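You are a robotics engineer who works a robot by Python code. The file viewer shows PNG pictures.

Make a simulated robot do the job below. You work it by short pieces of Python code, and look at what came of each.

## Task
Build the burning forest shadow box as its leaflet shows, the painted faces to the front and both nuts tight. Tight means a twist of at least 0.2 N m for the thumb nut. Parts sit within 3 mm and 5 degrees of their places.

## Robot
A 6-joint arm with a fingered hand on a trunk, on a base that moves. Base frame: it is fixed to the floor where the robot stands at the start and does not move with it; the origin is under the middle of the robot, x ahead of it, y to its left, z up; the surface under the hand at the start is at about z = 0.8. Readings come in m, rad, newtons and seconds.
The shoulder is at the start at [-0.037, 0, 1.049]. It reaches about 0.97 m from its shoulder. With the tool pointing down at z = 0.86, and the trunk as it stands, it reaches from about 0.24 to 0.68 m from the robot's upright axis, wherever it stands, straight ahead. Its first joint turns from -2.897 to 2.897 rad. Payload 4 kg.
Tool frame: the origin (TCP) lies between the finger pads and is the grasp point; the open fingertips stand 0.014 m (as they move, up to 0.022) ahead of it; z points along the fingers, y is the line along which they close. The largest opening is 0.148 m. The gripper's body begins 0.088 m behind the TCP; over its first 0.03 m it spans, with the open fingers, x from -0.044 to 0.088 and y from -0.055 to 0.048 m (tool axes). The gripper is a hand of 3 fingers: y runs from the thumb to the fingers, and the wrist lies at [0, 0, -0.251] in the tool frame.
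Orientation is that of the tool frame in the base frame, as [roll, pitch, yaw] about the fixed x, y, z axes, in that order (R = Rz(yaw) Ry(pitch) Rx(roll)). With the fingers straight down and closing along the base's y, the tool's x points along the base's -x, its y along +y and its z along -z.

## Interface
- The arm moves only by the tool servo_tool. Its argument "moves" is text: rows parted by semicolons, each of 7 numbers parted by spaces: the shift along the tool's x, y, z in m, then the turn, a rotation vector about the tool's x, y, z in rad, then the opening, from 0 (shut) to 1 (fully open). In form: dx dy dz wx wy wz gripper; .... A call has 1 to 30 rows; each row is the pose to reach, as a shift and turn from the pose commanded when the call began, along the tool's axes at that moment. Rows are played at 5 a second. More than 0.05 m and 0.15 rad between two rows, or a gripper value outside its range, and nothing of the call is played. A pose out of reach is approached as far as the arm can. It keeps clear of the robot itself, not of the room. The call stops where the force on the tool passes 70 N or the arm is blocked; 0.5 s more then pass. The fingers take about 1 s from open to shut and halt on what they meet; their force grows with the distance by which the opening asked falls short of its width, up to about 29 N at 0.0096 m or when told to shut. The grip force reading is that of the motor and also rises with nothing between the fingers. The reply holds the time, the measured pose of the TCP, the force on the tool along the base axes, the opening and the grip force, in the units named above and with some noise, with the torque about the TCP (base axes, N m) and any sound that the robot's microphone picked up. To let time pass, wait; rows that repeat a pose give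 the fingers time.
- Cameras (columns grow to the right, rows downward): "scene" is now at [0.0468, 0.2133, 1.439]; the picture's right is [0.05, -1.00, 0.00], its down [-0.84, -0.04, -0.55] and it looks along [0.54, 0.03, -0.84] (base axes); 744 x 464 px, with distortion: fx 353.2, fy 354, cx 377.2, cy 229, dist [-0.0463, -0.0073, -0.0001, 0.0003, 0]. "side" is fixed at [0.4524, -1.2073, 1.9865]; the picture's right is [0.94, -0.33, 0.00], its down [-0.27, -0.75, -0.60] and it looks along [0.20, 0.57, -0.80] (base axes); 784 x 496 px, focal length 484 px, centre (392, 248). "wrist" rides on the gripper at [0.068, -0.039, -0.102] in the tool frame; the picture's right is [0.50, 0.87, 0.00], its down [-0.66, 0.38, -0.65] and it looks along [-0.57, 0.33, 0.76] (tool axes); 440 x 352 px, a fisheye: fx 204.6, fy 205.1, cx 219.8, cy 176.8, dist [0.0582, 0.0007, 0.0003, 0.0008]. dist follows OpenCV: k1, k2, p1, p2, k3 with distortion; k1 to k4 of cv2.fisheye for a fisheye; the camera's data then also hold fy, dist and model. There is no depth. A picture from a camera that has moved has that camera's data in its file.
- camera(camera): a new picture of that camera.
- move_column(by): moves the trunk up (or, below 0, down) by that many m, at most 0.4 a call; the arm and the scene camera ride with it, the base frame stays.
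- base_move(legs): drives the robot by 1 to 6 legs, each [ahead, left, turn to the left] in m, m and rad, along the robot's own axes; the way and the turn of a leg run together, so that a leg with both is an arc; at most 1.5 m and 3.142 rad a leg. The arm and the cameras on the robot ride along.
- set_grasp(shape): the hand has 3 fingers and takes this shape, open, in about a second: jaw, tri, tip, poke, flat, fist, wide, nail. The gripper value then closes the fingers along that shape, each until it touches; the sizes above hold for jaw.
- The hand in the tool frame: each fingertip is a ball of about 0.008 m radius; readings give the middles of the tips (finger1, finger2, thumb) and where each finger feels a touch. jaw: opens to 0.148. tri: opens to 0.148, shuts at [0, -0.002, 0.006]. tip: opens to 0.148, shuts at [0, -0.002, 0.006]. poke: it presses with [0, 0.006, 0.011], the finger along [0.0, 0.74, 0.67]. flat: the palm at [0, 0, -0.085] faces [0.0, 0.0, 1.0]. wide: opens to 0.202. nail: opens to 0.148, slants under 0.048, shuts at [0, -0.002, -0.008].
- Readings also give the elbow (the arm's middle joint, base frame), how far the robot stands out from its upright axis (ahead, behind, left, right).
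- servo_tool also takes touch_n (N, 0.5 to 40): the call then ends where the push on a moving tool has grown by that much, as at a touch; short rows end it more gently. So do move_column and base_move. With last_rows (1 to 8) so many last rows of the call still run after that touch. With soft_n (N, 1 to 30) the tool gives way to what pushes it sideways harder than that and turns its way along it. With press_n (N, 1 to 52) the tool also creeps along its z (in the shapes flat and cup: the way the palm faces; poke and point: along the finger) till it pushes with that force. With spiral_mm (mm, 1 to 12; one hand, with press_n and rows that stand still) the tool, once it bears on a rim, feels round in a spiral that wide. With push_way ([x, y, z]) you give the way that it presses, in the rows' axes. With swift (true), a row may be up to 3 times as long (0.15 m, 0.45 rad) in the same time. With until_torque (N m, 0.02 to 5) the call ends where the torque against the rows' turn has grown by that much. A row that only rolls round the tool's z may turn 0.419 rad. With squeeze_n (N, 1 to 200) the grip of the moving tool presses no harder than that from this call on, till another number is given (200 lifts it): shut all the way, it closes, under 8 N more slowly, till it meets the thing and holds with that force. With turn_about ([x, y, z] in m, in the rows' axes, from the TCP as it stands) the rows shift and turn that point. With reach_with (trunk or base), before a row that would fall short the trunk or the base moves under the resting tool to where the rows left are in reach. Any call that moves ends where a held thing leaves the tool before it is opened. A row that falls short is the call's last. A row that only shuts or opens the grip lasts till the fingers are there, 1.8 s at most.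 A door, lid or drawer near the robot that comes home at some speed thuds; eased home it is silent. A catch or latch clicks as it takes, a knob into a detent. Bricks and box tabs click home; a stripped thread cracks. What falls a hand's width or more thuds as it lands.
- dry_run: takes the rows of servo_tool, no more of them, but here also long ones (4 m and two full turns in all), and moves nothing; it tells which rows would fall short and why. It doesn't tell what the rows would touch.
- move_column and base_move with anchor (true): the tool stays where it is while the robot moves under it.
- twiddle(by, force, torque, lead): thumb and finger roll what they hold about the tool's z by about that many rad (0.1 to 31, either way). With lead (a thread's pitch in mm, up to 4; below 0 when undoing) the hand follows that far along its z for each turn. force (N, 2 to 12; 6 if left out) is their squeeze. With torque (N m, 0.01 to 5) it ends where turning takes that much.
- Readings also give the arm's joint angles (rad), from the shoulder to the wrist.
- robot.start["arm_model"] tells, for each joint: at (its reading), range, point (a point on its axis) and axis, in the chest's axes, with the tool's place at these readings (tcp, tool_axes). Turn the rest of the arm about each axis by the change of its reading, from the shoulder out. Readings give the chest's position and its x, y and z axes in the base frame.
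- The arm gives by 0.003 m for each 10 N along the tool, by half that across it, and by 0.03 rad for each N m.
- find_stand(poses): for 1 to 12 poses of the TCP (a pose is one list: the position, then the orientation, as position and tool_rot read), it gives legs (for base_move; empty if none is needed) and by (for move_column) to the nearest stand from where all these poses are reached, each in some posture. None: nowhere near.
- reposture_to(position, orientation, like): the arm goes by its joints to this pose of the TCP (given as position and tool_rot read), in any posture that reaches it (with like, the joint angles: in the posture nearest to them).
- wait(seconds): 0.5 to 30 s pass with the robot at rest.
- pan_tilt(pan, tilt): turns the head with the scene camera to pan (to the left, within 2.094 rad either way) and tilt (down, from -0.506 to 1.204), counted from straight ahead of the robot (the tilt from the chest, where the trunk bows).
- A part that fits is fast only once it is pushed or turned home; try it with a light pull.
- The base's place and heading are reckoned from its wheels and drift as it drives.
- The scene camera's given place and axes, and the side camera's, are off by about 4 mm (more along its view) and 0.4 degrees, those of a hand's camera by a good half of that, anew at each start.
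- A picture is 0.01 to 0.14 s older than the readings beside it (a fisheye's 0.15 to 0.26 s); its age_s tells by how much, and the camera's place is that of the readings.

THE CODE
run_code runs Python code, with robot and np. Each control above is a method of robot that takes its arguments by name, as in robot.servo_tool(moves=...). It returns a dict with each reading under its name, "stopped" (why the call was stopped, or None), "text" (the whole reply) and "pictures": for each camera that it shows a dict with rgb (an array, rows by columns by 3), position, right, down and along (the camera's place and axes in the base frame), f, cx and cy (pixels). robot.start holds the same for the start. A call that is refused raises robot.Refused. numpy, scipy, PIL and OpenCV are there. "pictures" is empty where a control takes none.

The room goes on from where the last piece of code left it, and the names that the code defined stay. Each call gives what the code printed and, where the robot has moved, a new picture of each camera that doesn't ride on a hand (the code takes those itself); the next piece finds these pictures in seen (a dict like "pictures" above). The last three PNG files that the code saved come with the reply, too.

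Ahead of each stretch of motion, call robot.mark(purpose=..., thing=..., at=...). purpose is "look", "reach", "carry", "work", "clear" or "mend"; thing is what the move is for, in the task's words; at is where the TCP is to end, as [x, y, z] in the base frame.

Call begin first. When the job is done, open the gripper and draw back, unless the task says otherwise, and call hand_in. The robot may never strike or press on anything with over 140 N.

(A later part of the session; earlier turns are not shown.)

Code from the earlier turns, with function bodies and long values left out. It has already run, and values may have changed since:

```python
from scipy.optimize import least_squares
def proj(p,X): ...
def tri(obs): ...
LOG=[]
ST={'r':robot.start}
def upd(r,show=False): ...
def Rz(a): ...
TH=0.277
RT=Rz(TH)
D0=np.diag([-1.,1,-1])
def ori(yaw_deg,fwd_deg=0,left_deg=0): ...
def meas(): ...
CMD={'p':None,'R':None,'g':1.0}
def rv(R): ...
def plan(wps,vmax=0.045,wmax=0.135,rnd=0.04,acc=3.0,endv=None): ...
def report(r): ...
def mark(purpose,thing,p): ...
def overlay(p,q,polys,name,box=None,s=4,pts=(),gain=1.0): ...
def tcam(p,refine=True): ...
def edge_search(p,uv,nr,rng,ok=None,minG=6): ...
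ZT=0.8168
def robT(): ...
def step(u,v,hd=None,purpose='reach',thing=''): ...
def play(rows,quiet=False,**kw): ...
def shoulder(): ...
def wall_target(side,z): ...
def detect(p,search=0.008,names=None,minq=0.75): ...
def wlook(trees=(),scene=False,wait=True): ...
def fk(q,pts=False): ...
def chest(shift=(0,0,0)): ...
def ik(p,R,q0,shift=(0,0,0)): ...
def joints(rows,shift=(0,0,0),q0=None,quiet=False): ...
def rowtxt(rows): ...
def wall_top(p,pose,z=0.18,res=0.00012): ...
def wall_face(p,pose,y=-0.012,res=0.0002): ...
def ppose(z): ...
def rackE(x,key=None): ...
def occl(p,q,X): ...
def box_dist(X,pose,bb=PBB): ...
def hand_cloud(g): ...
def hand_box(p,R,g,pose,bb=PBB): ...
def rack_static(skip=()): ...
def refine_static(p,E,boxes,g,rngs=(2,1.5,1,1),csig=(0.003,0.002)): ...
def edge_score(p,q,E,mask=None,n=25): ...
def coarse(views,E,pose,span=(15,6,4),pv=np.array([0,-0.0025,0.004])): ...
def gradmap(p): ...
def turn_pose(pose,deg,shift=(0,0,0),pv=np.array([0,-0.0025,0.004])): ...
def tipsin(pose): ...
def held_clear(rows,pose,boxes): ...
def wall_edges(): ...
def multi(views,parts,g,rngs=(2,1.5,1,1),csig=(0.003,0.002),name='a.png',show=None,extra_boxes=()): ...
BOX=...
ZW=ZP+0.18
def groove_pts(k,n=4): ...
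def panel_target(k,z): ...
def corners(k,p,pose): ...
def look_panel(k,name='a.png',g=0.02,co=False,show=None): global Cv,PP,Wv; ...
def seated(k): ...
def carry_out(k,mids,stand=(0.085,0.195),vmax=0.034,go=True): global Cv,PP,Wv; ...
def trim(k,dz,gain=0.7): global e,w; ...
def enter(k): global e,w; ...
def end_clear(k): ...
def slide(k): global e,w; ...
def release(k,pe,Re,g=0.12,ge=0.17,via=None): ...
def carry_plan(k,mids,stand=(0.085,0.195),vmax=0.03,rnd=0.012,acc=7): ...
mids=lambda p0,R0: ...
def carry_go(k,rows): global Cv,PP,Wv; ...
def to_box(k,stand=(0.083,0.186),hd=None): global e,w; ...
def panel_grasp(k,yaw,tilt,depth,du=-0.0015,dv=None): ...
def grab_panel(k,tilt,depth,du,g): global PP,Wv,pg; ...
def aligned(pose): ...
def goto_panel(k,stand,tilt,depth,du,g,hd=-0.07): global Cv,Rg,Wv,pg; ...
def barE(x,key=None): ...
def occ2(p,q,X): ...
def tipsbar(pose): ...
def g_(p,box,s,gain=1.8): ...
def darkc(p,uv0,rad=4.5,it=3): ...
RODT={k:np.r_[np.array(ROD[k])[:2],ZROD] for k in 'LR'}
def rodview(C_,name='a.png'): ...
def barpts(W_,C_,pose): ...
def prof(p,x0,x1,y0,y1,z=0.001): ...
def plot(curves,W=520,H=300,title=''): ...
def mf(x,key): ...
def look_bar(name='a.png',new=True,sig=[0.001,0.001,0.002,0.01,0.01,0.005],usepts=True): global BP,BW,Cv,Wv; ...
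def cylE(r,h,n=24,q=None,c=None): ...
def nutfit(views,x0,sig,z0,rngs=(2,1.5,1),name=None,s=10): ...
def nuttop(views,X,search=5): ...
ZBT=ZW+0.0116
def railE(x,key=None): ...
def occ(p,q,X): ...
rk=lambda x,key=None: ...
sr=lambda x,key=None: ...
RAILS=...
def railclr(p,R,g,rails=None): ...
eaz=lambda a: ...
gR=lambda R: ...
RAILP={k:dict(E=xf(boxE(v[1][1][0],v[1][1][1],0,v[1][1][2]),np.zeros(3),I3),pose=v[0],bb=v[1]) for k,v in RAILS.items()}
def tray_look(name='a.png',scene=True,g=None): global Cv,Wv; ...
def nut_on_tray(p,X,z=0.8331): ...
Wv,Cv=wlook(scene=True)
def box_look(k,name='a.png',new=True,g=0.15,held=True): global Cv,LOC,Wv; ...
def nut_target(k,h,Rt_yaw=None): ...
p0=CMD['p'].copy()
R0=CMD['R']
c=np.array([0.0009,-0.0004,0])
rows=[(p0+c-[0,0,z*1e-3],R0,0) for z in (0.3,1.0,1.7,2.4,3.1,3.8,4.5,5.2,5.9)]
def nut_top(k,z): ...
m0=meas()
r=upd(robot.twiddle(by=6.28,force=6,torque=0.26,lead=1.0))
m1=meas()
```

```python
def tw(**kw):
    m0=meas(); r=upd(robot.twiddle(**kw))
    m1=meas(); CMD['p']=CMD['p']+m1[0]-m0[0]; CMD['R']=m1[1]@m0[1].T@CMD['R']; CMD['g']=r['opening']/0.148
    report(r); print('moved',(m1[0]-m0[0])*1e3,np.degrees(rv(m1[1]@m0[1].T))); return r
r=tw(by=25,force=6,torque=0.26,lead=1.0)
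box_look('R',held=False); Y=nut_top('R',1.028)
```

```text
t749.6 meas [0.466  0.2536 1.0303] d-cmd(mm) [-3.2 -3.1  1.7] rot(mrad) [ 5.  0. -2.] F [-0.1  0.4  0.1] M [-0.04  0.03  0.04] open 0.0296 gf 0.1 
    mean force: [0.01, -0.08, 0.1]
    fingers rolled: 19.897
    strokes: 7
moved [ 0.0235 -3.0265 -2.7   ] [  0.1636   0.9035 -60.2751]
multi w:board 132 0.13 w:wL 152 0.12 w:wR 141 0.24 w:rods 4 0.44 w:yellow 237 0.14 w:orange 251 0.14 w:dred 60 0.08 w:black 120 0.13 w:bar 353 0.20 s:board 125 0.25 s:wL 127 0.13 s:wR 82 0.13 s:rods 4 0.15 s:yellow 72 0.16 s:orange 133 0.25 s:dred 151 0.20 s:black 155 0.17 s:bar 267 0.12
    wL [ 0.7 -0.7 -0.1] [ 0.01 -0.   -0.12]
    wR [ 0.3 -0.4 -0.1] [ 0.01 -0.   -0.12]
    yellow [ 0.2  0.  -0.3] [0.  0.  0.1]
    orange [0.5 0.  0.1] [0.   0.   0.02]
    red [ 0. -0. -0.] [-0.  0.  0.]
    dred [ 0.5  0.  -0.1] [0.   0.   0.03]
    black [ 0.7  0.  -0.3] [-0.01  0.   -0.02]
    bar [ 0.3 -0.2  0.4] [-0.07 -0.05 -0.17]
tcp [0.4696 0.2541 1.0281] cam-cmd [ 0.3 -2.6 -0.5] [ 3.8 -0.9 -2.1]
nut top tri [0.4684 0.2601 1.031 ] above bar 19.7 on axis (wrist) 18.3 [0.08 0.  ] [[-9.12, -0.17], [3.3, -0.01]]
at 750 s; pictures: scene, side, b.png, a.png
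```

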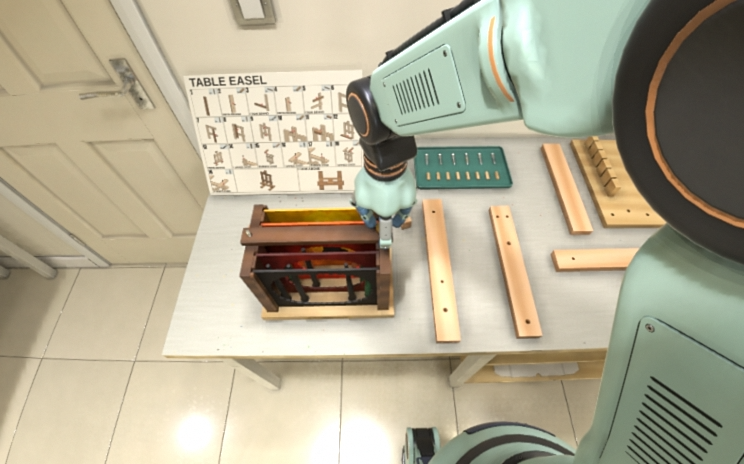

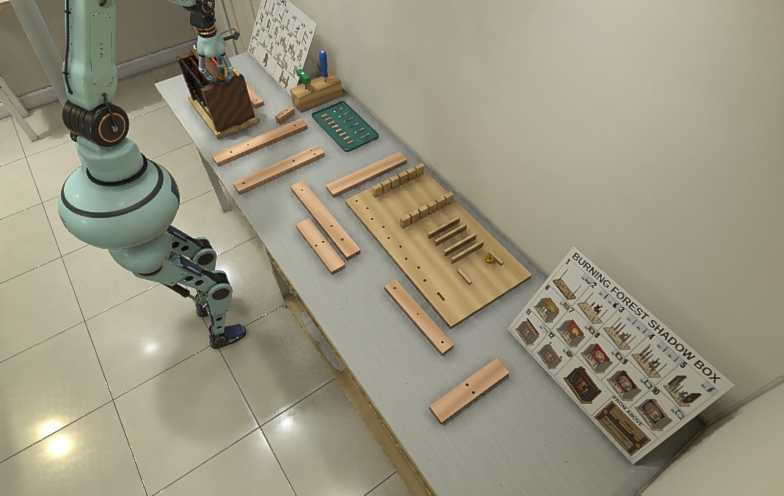

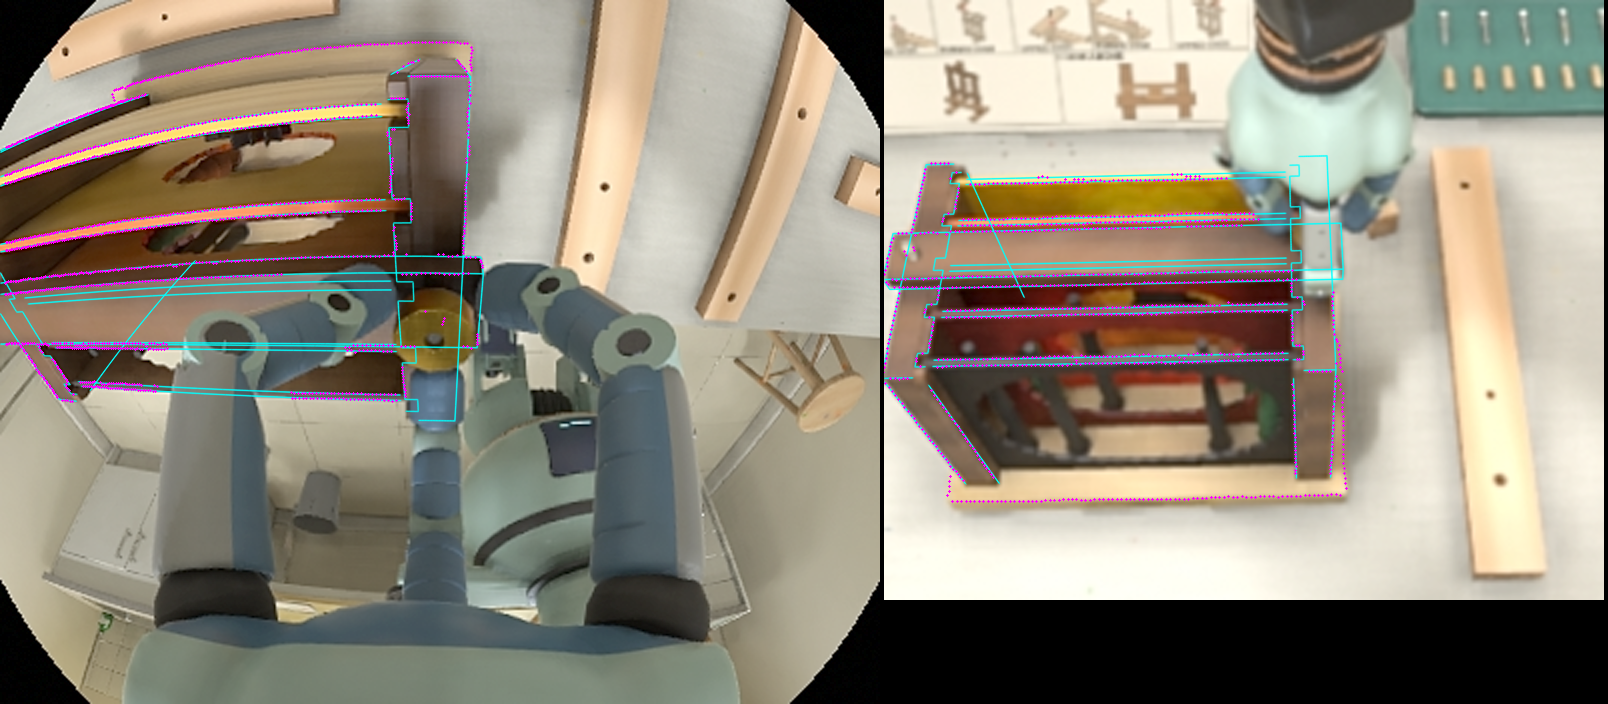

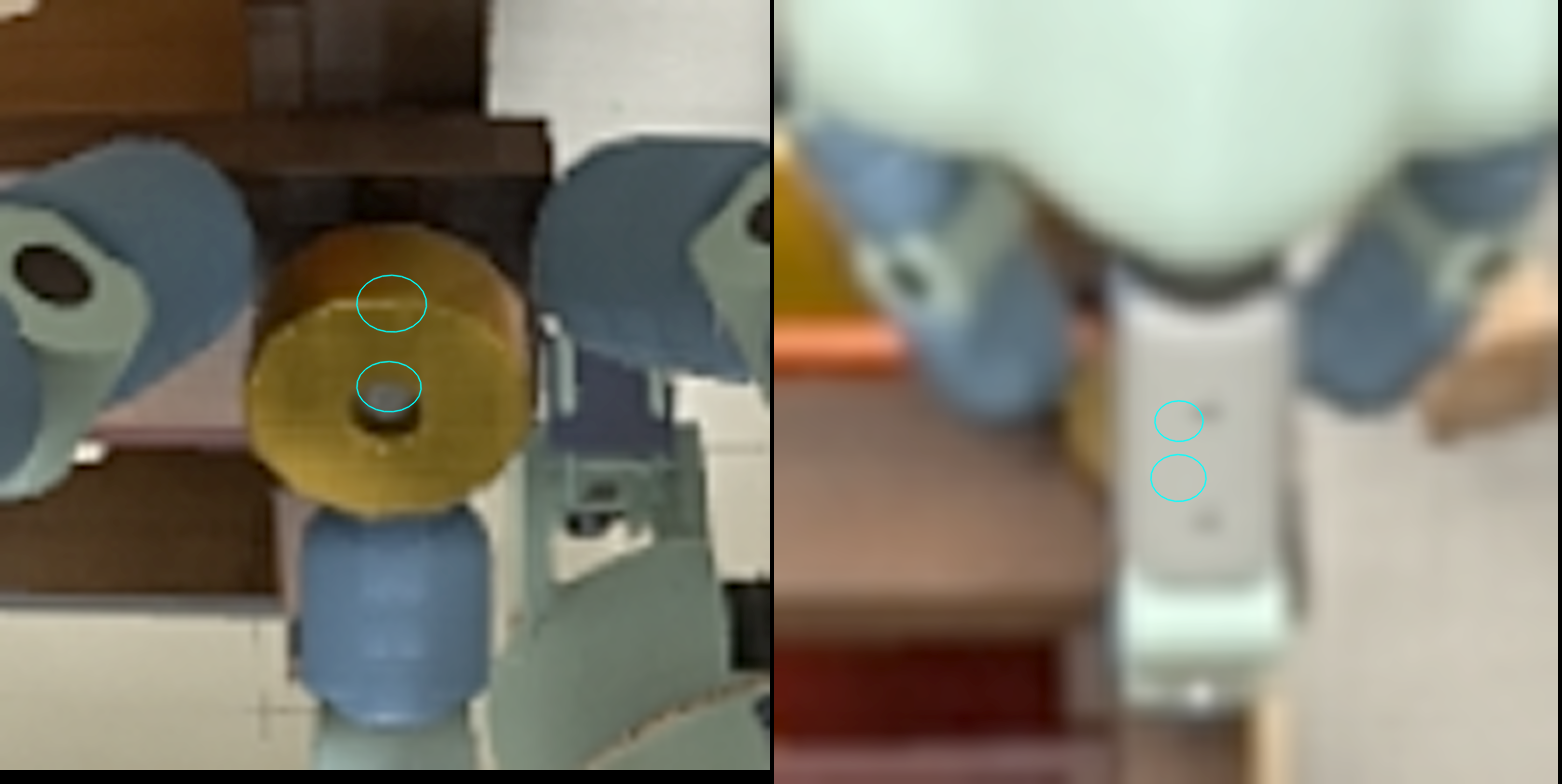

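```python
print(r['text']); print({k:v for k,v in r.items() if k not in('text','pictures')})
x=nutfit([Wv],[RODT['R'][0],RODT['R'][1],0.013,0.0165],[0.0003,0.0003,0.0003,0.003],ZBT,name=None)
def ringtop(p,k,z0,r0=0.013,name='a.png'):
    q=tcam(p); t=np.linspace(0,2*np.pi,48,endpoint=False); e=np.c_[np.cos(t),np.sin(t),0*t]; x=np.array([0,0,z0,r0])
    for rng in(2.5,1.5,1):
        c=np.r_[RODT[k][:2]+x[:2],x[2]]; uv=proj(q,c+x[3]*e); tg=np.roll(uv,-1,0)-np.roll(uv,1,0); nr=np.c_[tg[:,1],-tg[:,0]]; nr/=np.linalg.norm(nr,axis=1,keepdims=True)
        if ((uv-uv.mean(0))*nr).sum()<0: nr=-nr
        d,g=edge_search(p,uv,nr,rng,None,5)
        def f(z):
            R=(((proj(q,np.r_[RODT[k][:2]+z[:2],z[2]]+z[3]*e[g])-uv[g])*nr[g]).sum(1)-d[g])/0.3; return np.r_[np.sign(R)*np.sqrt(np.log1p(R*R))*0.6,z[:2]/0.00005,(z[3]-r0)/0.0003]
        x=least_squares(f,x,x_scale=0.001).x
    print('nut top above bar %.1f r %.1f n %d'%((x[2]-ZBT)*1e3,x[3]*1e3,g.sum())); u=proj(q,c).astype(int); cl=np.r_[e,e[:1]]
    if name: overlay(p,q,[np.r_[RODT[k][:2],x[2]]+x[3]*cl,np.r_[RODT[k][:2],x[2]-0.011]+x[3]*cl],name,(u[0]-45,u[1]-50,u[0]+45,u[1]+35),10,(),1.6)
    return x[2]
ringtop(Wv,'R',ZBT+0.0165)
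```

```text
clock: 749.6
position: [0.4393, 0.3329, 1.0303]
tool_rot: [3.141, 0.014, -0.383]
wrist_force: [-0.2, 0.4, 0.1]
mean force: [0.01, -0.08, 0.1]
wrist_torque: [-0.05, 0.02, 0.04]
opening: 0.0296
grip_force: 0.1
shape: tip
fingertips: [[0.02, 0.0121, 0.006], [-0.02, 0.0118, 0.0059], [0.0003, -0.0226, 0.0063]]
joint angles: [-0.525, 0.283, 0.0, 1.937, -0.054, 0.841, 2.58]
elbow: [0.216, 0.167, 1.484]
trunk travel left (down, up): [-0.297, 0.019]
robot x, y, heading: [0.078, 0.0859, 0.069]
stands out: [0.486, 0.26, 0.331, 0.26]
chest position: [0.0334, 0.0836, 1.153]
chest axes: [[0.9925, 0.0667, -0.1028], [-0.067, 0.9978, 0.0], [0.1025, 0.0069, 0.9947]]
head pan, tilt: [0.045, 0.995]
stops so far: 1
fingers rolled: 19.897
strokes: 7
{'stopped': None, 'clock': 749.6, 'position': [0.4393, 0.3329, 1.0303], 'tool_rot': [3.141, 0.014, -0.383], 'wrist_force': [-0.2, 0.4, 0.1], 'mean force': [0.01, -0.08, 0.1], 'wrist_torque': [-0.05, 0.02, 0.04], 'opening': 0.0296, 'grip_force': 0.1, 'shape': 'tip', 'fingertips': [[0.02, 0.0121, 0.006], [-0.02, 0.0118, 0.0059], [0.0003, -0.0226, 0.0063]], 'joint angles': [-0.525, 0.283, 0.0, 1.937, -0.054, 0.841, 2.58], 'elbow': [0.216, 0.167, 1.484], 'trunk travel left (down, up)': [-0.297, 0.019], 'robot x, y, heading': [0.078, 0.0859, 0.069], 'stands out': [0.486, 0.26, 0.331, 0.26], 'chest position': [0.0334, 0.0836, 1.153], 'chest axes': [[0.9925, 0.0667, -0.1028], [-0.067, 0.9978, 0.0], [0.1025, 0.0069, 0.9947]], 'head pan, tilt': [0.045, 0.995], 'stops so far': 1, 'fingers rolled': 19.897, 'strokes': 7}
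nut [467.3 254.5  13.1  16.9] [17, 5]
nut top above bar 17.0 r 13.0 n 44
at 750 s; pictures: a.png
```

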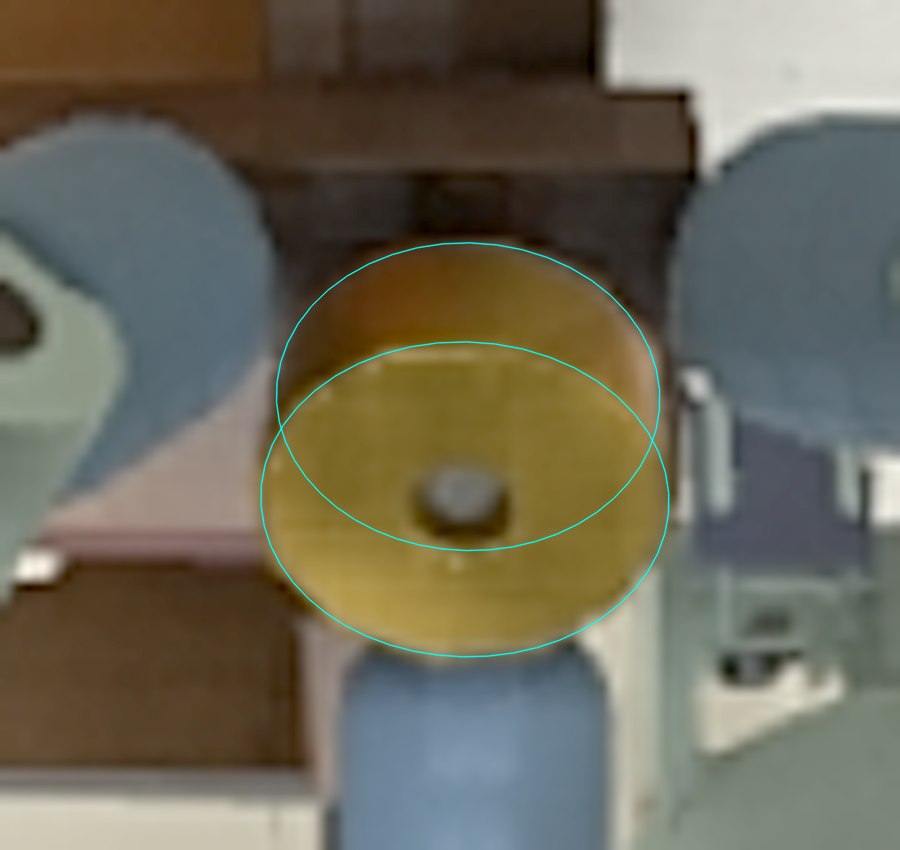

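```python
r=tw(by=5,force=6,torque=0.26,lead=1.0); print(r['stopped'], [l for l in r['text'].split('\n')][-4:])
box_look('R',held=False); ringtop(Wv,'R',ZBT+0.0165,name='c.png')
```

```text
t792.8 meas [0.4658 0.2553 1.0276] d-cmd(mm) [-3.2 -3.1  1.7] rot(mrad) [-2.  4. -2.] F [-0.6  0.6 -0.3] M [ 0.04 -0.02 -0.02] open 0.0311 gf 0.0 | STOP: the twist at the wrist rose to the torque asked for
    mean force: [-0.18, 0.39, 0.18]
    fingers rolled: 4.084
    strokes: 5
moved [-0.1978  1.6373 -2.7   ] [  1.6122  -1.3758 115.0395]
the twist at the wrist rose to the torque asked for ['stops so far: 1', 'fingers rolled: 4.084', 'strokes: 5', 'stopped: the twist at the wrist rose to the torque asked for']
multi w:wR 127 0.15 w:rods 3 0.36 w:yellow 199 0.10 w:orange 196 0.15 w:dred 152 0.12 w:black 127 0.10 w:bar 271 0.16 s:board 125 0.30 s:wL 129 0.16 s:wR 80 0.10 s:rods 5 0.17 s:yellow 44 0.26 s:orange 119 0.21 s:dred 151 0.21 s:black 153 0.17 s:bar 244 0.14
    wL [ 0.3 -0.7 -0. ] [ 0.01 -0.   -0.13]
    wR [-0.6  0.1 -0.2] [ 0.   -0.    0.07]
    yellow [ 0.1  0.  -0. ] [-0.01  0.    0.13]
    orange [0.2 0.  0.2] [-0.  0.  0.]
    red [-0. -0. -0.] [ 0.  0. -0.]
    dred [0.1 0.  0. ] [0.  0.  0.1]
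    black [ 0.3  0.  -0.1] [0.   0.   0.04]
    bar [ 1.  -0.1 -0.4] [ 0.03  0.05 -0.33]
tcp [0.4654 0.2584 1.0268] cam-cmd [-3.7  0.   0.9] [-2.4  3.1 -0.8]
nut top above bar 15.4 r 13.4 n 48
at 793 s; pictures: scene, side, b.png, a.png, c.png
```

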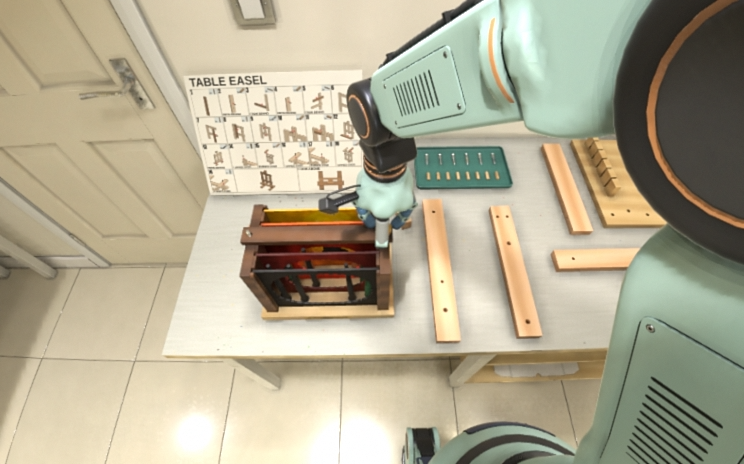

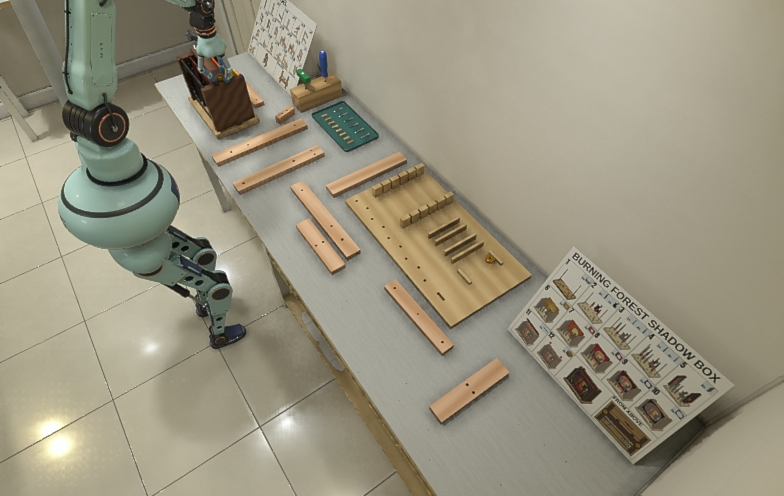

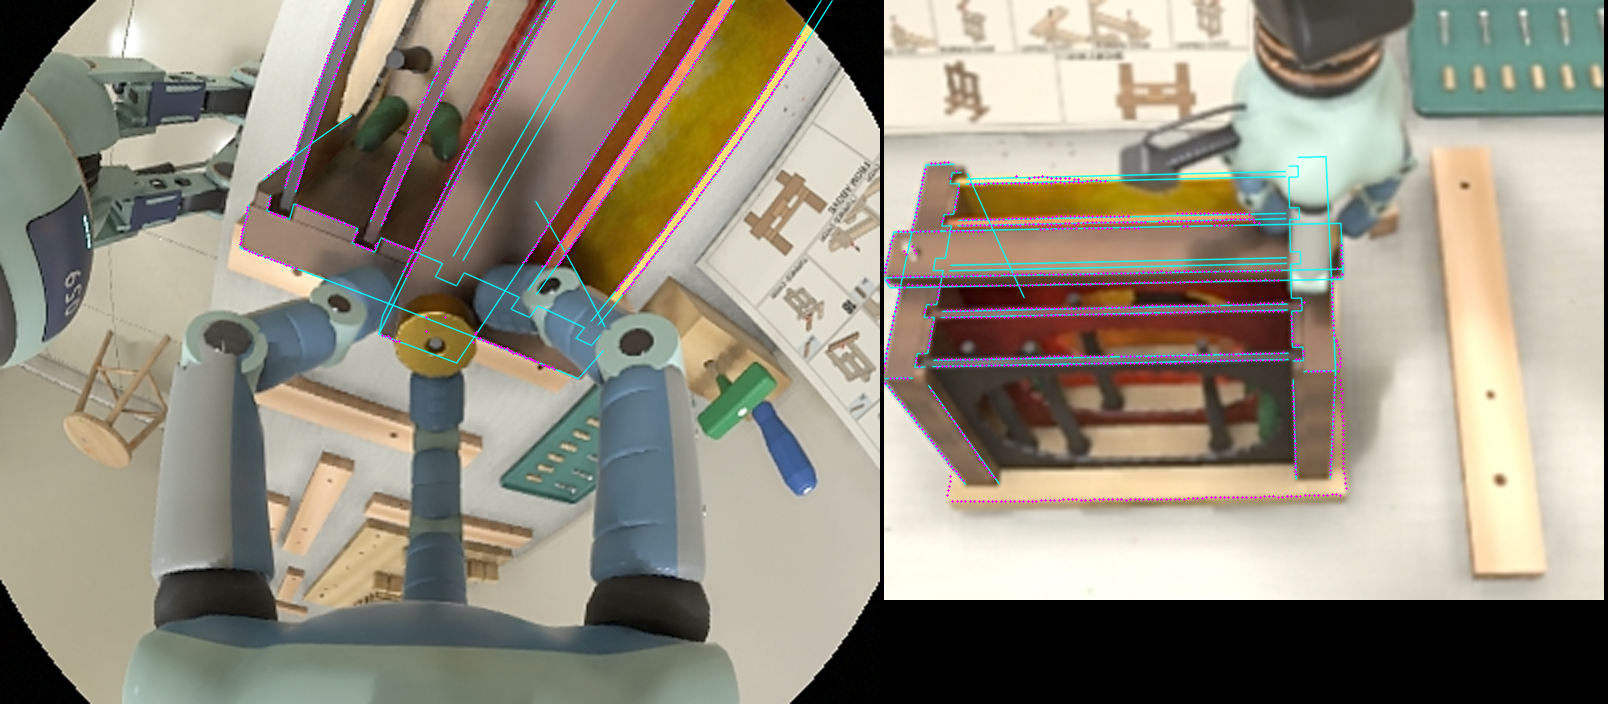

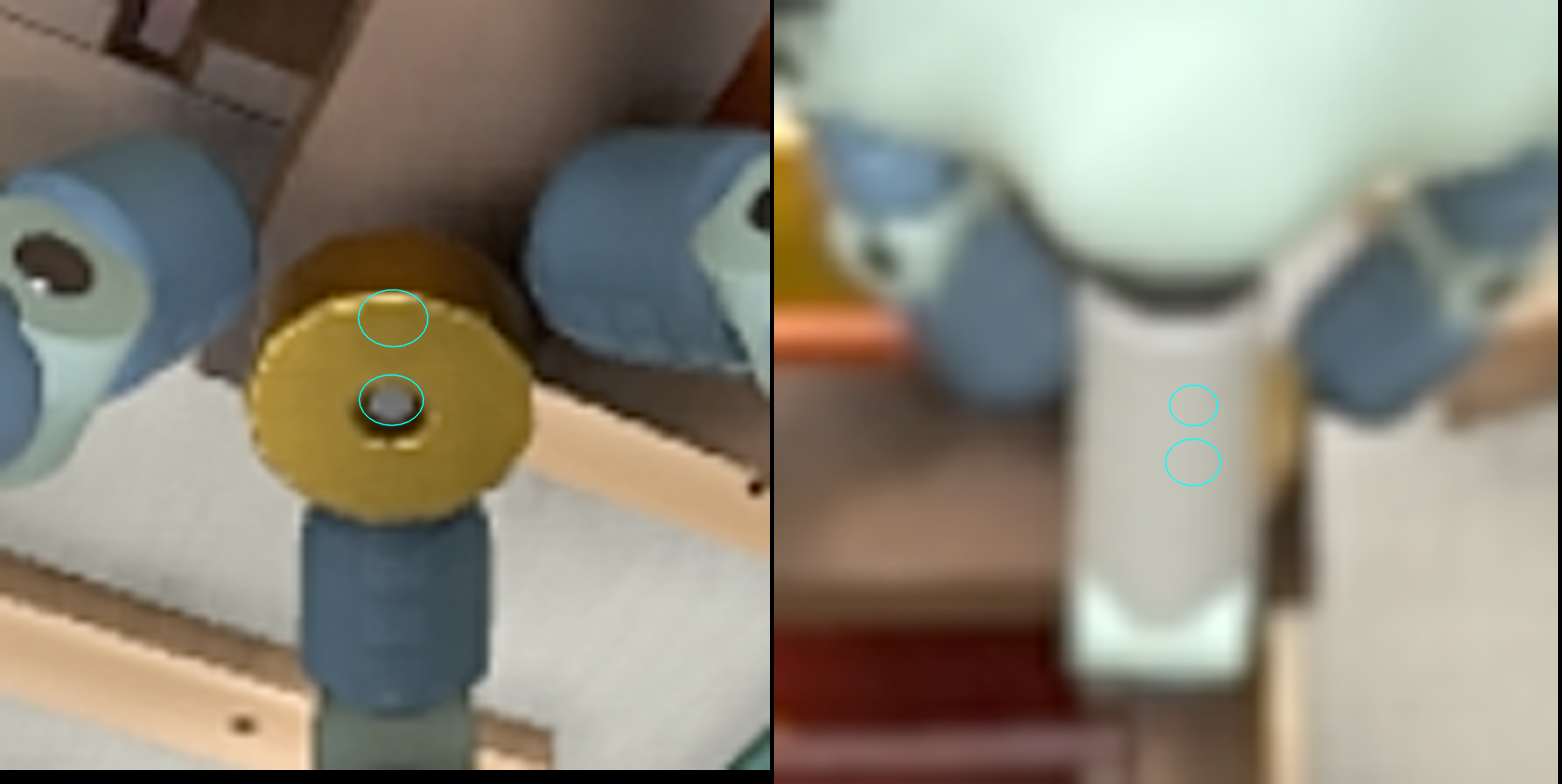

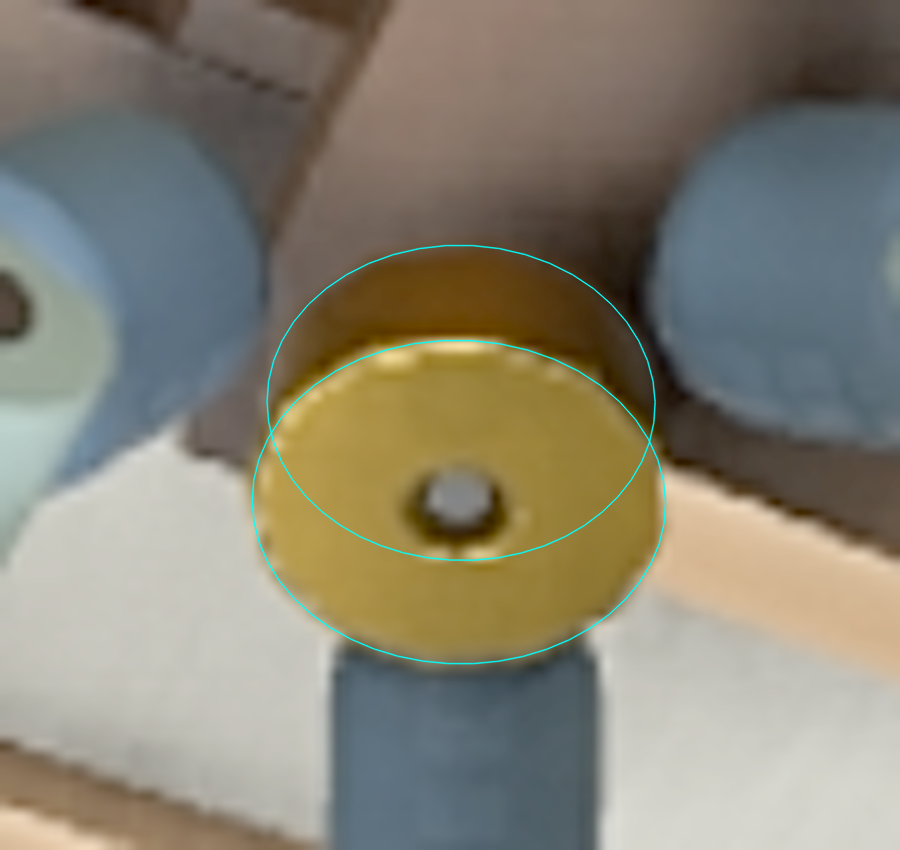

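```python
def torque_now(n=4):
    M=[np.array(ST['r']['wrist_torque'])]; F=[]
    for i in range(n): r=upd(robot.wait(seconds=0.5)); M.append(np.array(r['wrist_torque'])); F.append(r['mean force'])
    print('Mz',[m[2] for m in M],'mean %.3f'%np.mean([m[2] for m in M[1:]]),'F',(RT.T@np.mean(F,0)).round(2)); return np.mean([m[2] for m in M[1:]])
print('idle Mz',np.mean([l['wrist_torque'][2] for l in LOG[-60:] if not l.get('touch')]).round(3),np.std([l['wrist_torque'][2] for l in LOG[-60:] if not l.get('touch')]).round(3))
p0=CMD['p']+[0,-0.0018,0.002]; R0=CMD['R']
mark('work','thumb nut',p0)
r=play([(p0,R0,0.26),(p0,R0,0.26),(p0,R0,0)],squeeze_n=16); print(r['fingertips'])
rows=[(p0,Rz(-a)@R0,0) for a in np.arange(0.03,0.61,0.03)]
Rb=meas()[1]
r=play(rows,until_torque=0.28); print('turned',rv(meas()[1]@Rb.T).round(3),r['fingertips']); torque_now(2)
```

```text
idle Mz -0.006 0.023
t795.3 meas [0.4654 0.2535 1.0299] d-cmd(mm) [-3.6 -3.   2. ] rot(mrad) [-2.  5. -2.] F [ 0.4 -0.2  0.2] M [-0.    0.03  0.04] open 0.0221 gf 16.0 
    mean force: [-0.3, -0.08, 0.28]
    touch: [[0.0131, 0.0072, 0.0055], [-0.0116, 0.0055, 0.0048], [-0.0003, -0.0118, 0.005]]
    joints allow a turn about the tool's z of: [2.443, -3.491]
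[[0.0167, 0.0101, 0.0044], [-0.0146, 0.0094, 0.0047], [-0.0001, -0.0165, 0.005]]
t801.0 meas [0.4627 0.2534 1.0303] d-cmd(mm) [-6.4 -3.1  2.4] rot(mrad) [ -3.   9. 209.] F [-1.9  1.   0. ] M [-0.01 -0.02  0.26] open 0.0222 gf 15.8 | STOP: stopped in row 14: the torque grew by the amount asked; the commanded pose is now the measured one
    touch: [[0.0123, 0.0066, 0.005], [-0.0102, 0.0056, 0.0044], [0.001, -0.0111, 0.0053]]
    joints allow a turn about the tool's z of: [1.92, -3.84]
turned [-0.005  0.002 -0.389] [[0.0163, 0.0086, 0.0047], [-0.0142, 0.0079, 0.005], [0.0001, -0.0163, 0.0059]]
Mz [np.float64(0.26), np.float64(0.24), np.float64(0.27)] mean 0.255 F [-3.32  0.8  -0.24]
at 802 s; pictures: scene, side
```

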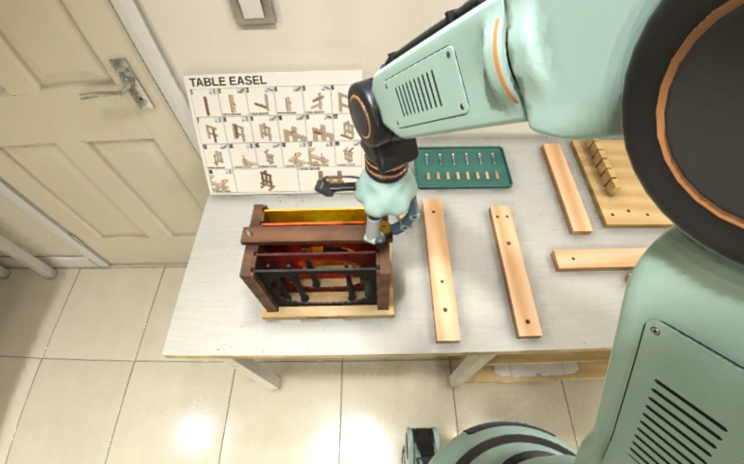

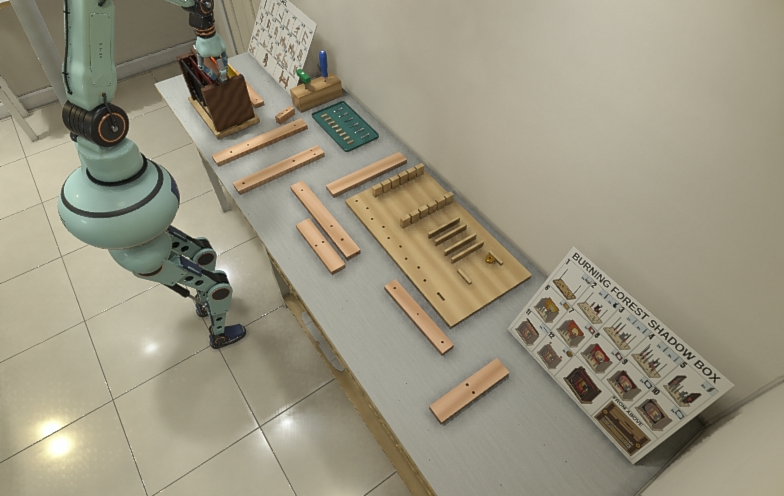

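```python
p0=CMD['p'].copy(); R0=CMD['R']; print(p0,np.degrees(rv(R0@D0.T)))
pend=p0+[0.035,-0.04,0.05]
mark('clear','thumb nut',pend)
rows=[(p0,R0,0.3)]; CMD['g']=0.3
rows+=plan([(p0+[0,0,0.028],R0,0.3),(pend,ori(-90),0.3)],vmax=0.025,rnd=0.012,acc=2); CMD['g']=0
r=play(rows,squeeze_n=6)
box_look('R',held=False,g=0.3); ringtop(Wv,'R',ZBT+0.016,name='c.png')
pr,Rr=robT(); print('shoulder rel',shoulder()-pr)
N1=np.array([0.8244,-0.7628,0.8331])
for phi in(4,6,8,10,12):
  for dl in(0.003,0.006,0.009):
    R=ori(-90,phi); 
    # far tips at 13 mm over the tray
    Rr_=0.0265+dl*0.45; c=N1+[-dl,0,0]; c[2]=ZT+0.0128; p=c-R[:,2]*0.006-[0,0,(R[2,1]*0.5*0.021)]
    a=railclr(p,R,gR(Rr_),{k:RAILS[k] for k in('s1','r3')}); wr=p-R[:,2]*0.2507; sh=shoulder()-pr
    need=wr[0]-np.sqrt(0.708**2-(wr[2]-sh[2])**2)-sh[0]
    print(phi,dl,{k:round(float(v)*1e3,1) for k,v in a.items()},'stand u >= %.3f'%need)
```

```text
[0.4627 0.2534 1.0303] [   0.1269    1.0936 -116.3251]
t804.8 meas [0.4997 0.213  1.0784] d-cmd(mm) [ 2.1 -0.4 -1.9] rot(mrad) [ 1.  3. -7.] F [-0.3 -0.5  0. ] M [0.02 0.   0.02] open 0.0465 gf 0.0 
    joints allow a turn about the tool's z of: [2.618, -3.316]
multi w:wR 210 0.33 w:rods 2 0.17 w:yellow 120 0.15 w:orange 88 0.12 w:dred 33 0.09 w:black 12 0.09 w:bar 121 0.43 s:board 126 0.32 s:wL 129 0.15 s:wR 117 0.13 s:rods 7 0.12 s:yellow 84 0.15 s:orange 144 0.22 s:dred 151 0.22 s:black 154 0.17 s:bar 283 0.12
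    wL [ 0.2 -0.8 -0. ] [ 0.01 -0.   -0.14]
    wR [ 0.2 -0.1  0.4] [ 0.01 -0.    0.03]
    yellow [-0.2 -0.  -0.2] [-0.   -0.    0.07]
    orange [0.1 0.  0.2] [-0.    0.   -0.02]
    red [ 0.  0. -0.] [-0.  0. -0.]
    dred [ 0.3  0.  -0.2] [0.  0.  0.1]
    black [ 0.5  0.  -0.4] [0.01 0.   0.11]
    bar [ 1.1 -0.1 -0.5] [ 0.05  0.02 -0.33]
tcp [0.5004 0.2163 1.0763] cam-cmd [ 2.8  2.8 -4. ] [ 0.4  0.4 -6.1]
nut top above bar 14.7 r 13.0 n 44
shoulder rel [-0.0147  0.0015  1.1499]
4 0.003 {'s1': -4.4, 'r3': 5.9, 'tray': 0.9} stand u >= 0.113
4 0.006 {'s1': -2.3, 'r3': 5.3, 'tray': 0.8} stand u >= 0.110
4 0.009 {'s1': 0.2, 'r3': 4.9, 'tray': 0.8} stand u >= 0.107
6 0.003 {'s1': -4.3, 'r3': 6.2, 'tray': -0.4} stand u >= 0.104
6 0.006 {'s1': -2.2, 'r3': 5.5, 'tray': -0.6} stand u >= 0.101
6 0.009 {'s1': 0.4, 'r3': 5.1, 'tray': -0.7} stand u >= 0.098
8 0.003 {'s1': -4.2, 'r3': 6.4, 'tray': -1.8} stand u >= 0.096
8 0.006 {'s1': -2.1, 'r3': 5.7, 'tray': -2.0} stand u >= 0.093
8 0.009 {'s1': 0.5, 'r3': 5.3, 'tray': -2.1} stand u >= 0.090
10 0.003 {'s1': -4.1, 'r3': 6.6, 'tray': -3.1} stand u >= 0.087
10 0.006 {'s1': -2.0, 'r3': 5.9, 'tray': -3.3} stand u >= 0.084
10 0.009 {'s1': 0.6, 'r3': 5.5, 'tray': -3.5} stand u >= 0.081
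12 0.003 {'s1': -4.0, 'r3': 6.7, 'tray': -4.4} stand u >= 0.078
12 0.006 {'s1': -1.8, 'r3': 6.0, 'tray': -4.7} stand u >= 0.075
12 0.009 {'s1': 0.7, 'r3': 5.7, 'tray': -4.9} stand u >= 0.072
at 805 s; pictures: scene, side, b.png, a.png, c.png
```

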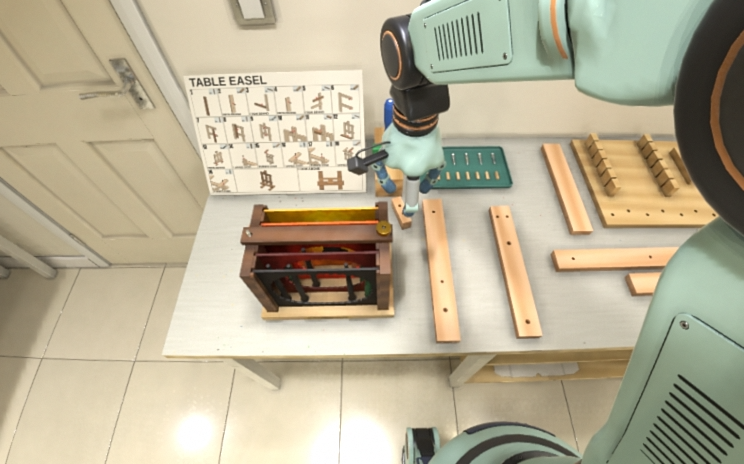

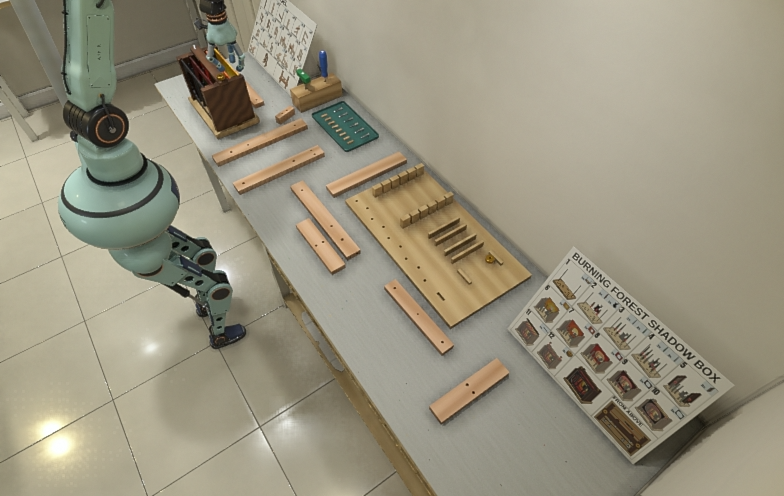

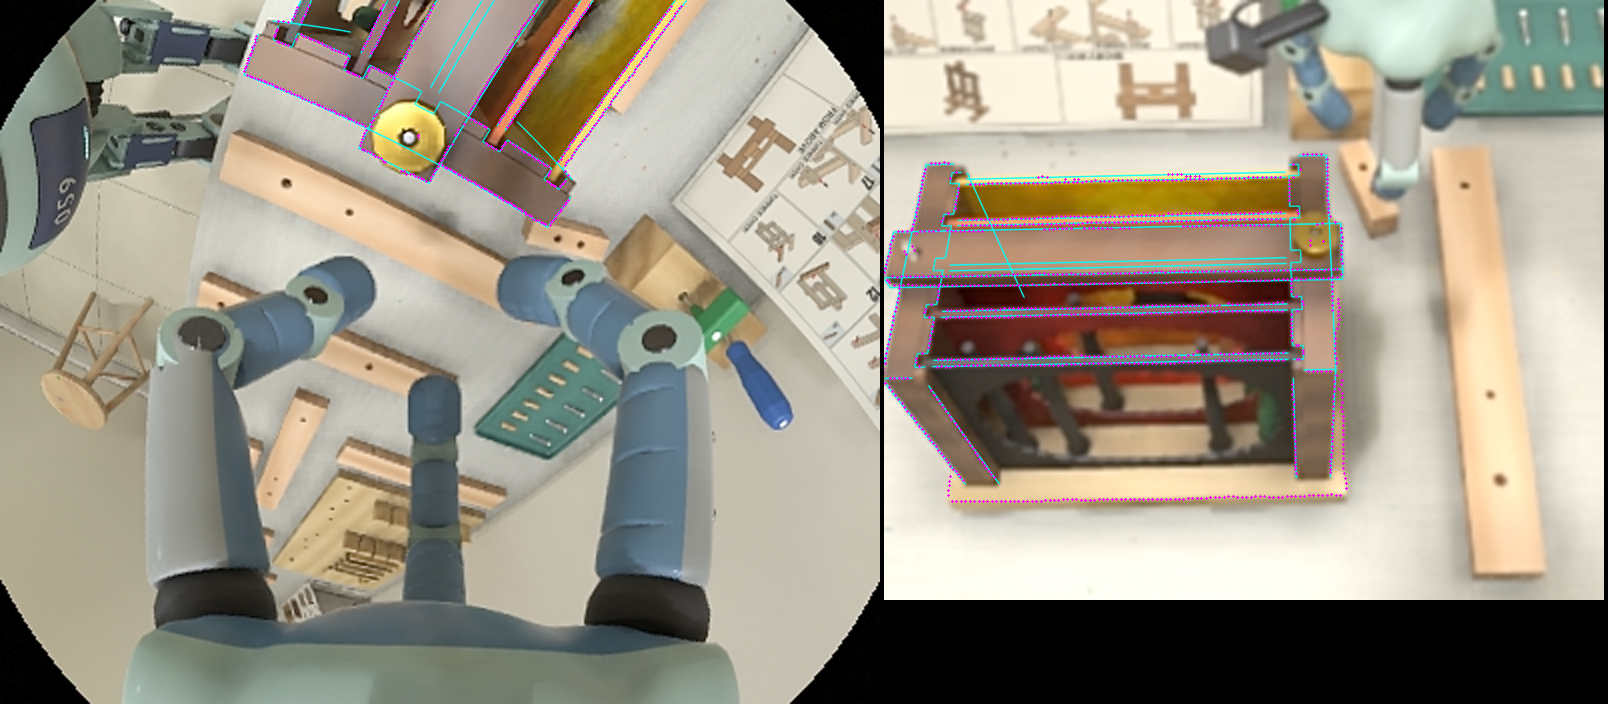

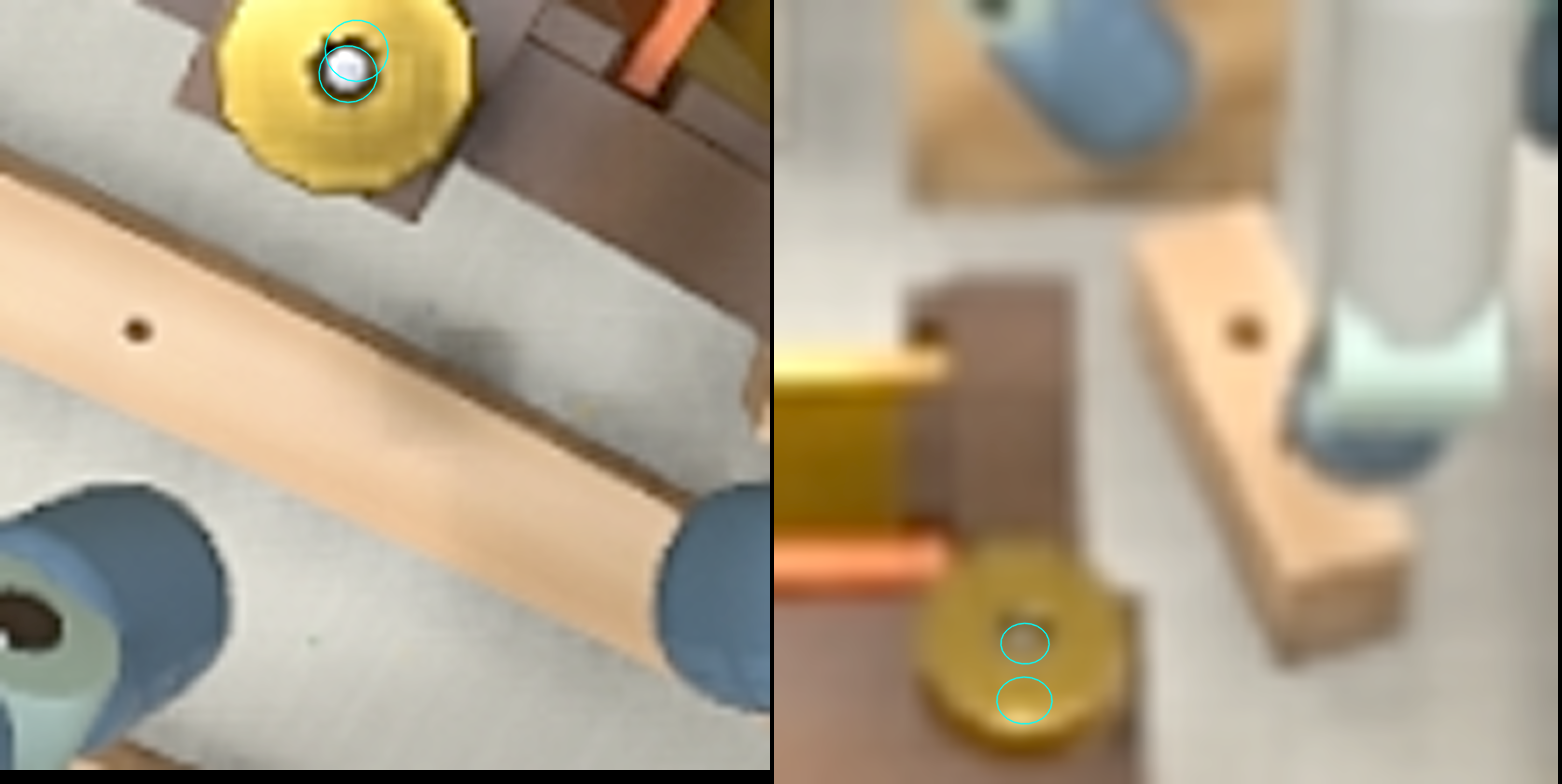

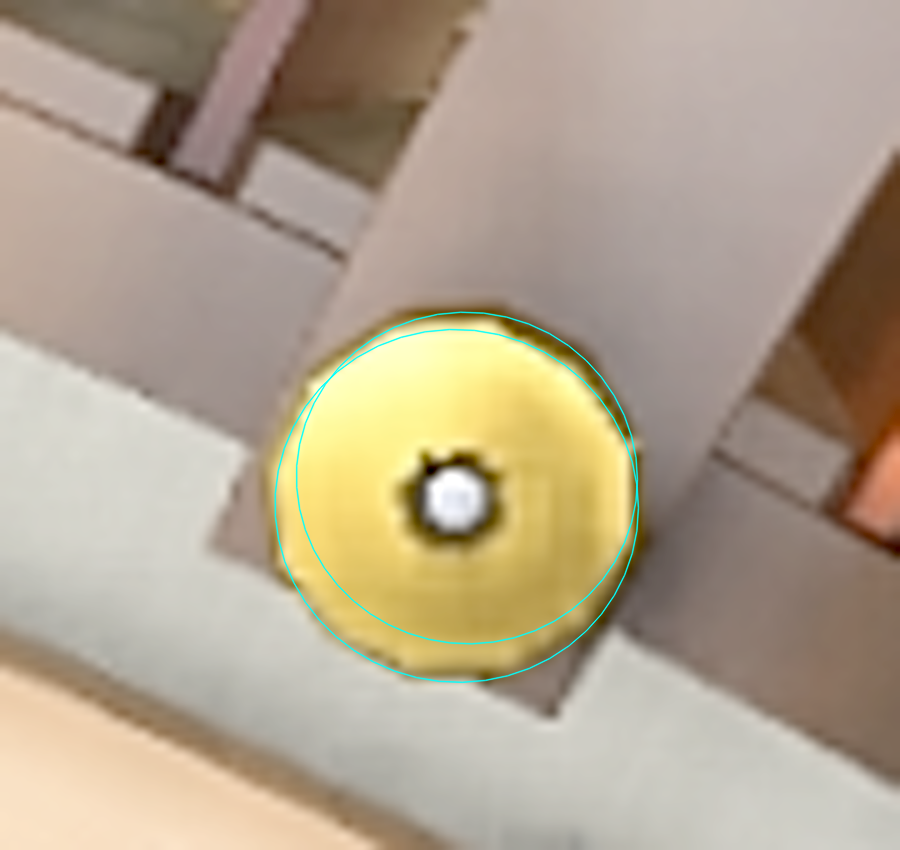

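```python
BOX['bar']['pose']=(LOC['bar'][0]*[1,1,0]+[-0.0003,0,ZW],Rz(rv(LOC['bar'][1])[2]))
mark('reach','thumb nut',N1)
c=step(0.091,-0.765,TH-0.06,'reach','thumb nut')
Wv,Cv=wlook(scene=True); multi2([Wv,Cv],RAILP,0.3,rngs=(3,2,1.5,1),name=None)
print(robT()[0],shoulder())
x1=nutfit([Cv,Wv],[N1[0],N1[1],0.013,0.011],[0.003,0.003,0.0002,0.0002],0.8331-0.011,name='a.png',s=20)
```

```text
drive [ 0.062 -0.816] -0.004 stopped None [0.1864, -0.6989, 0.052] clock 812.9
stand 24 [-0.0001 -0.0394  0.159 ] n 26 med 0.23 max 0.50 robot uv [ 0.0919 -0.754 ] hd -0.0660
t813.4 meas [ 0.5136 -0.5933  1.0783] d-cmd(mm) [-0.7  5.  -2. ] rot(mrad) [ 0.  4. -5.] F [-0.6 -1.2  0.4] M [-0.01 -0.03  0.01] open 0.0465 gf 0.1 
    mean force: [-0.02, -0.27, -0.12]
multi w:r0 17 0.32 w:r3 42 0.14 w:rack 126 0.10 w:s0 35 0.16 w:s1 29 0.27 s:r0 35 0.16 s:r1 17 0.25 s:r2 3 0.89 s:r3 21 0.18 s:rack 102 0.22 s:s0 39 0.25 s:s1 28 0.32
[ 0.0919 -0.754   0.    ] [ 0.0738 -0.7471  1.1503]
nut [ 825.1 -763.4   12.9   11. ] [22, 20, 20, 20]
at 814 s; pictures: scene, side, a.png
```

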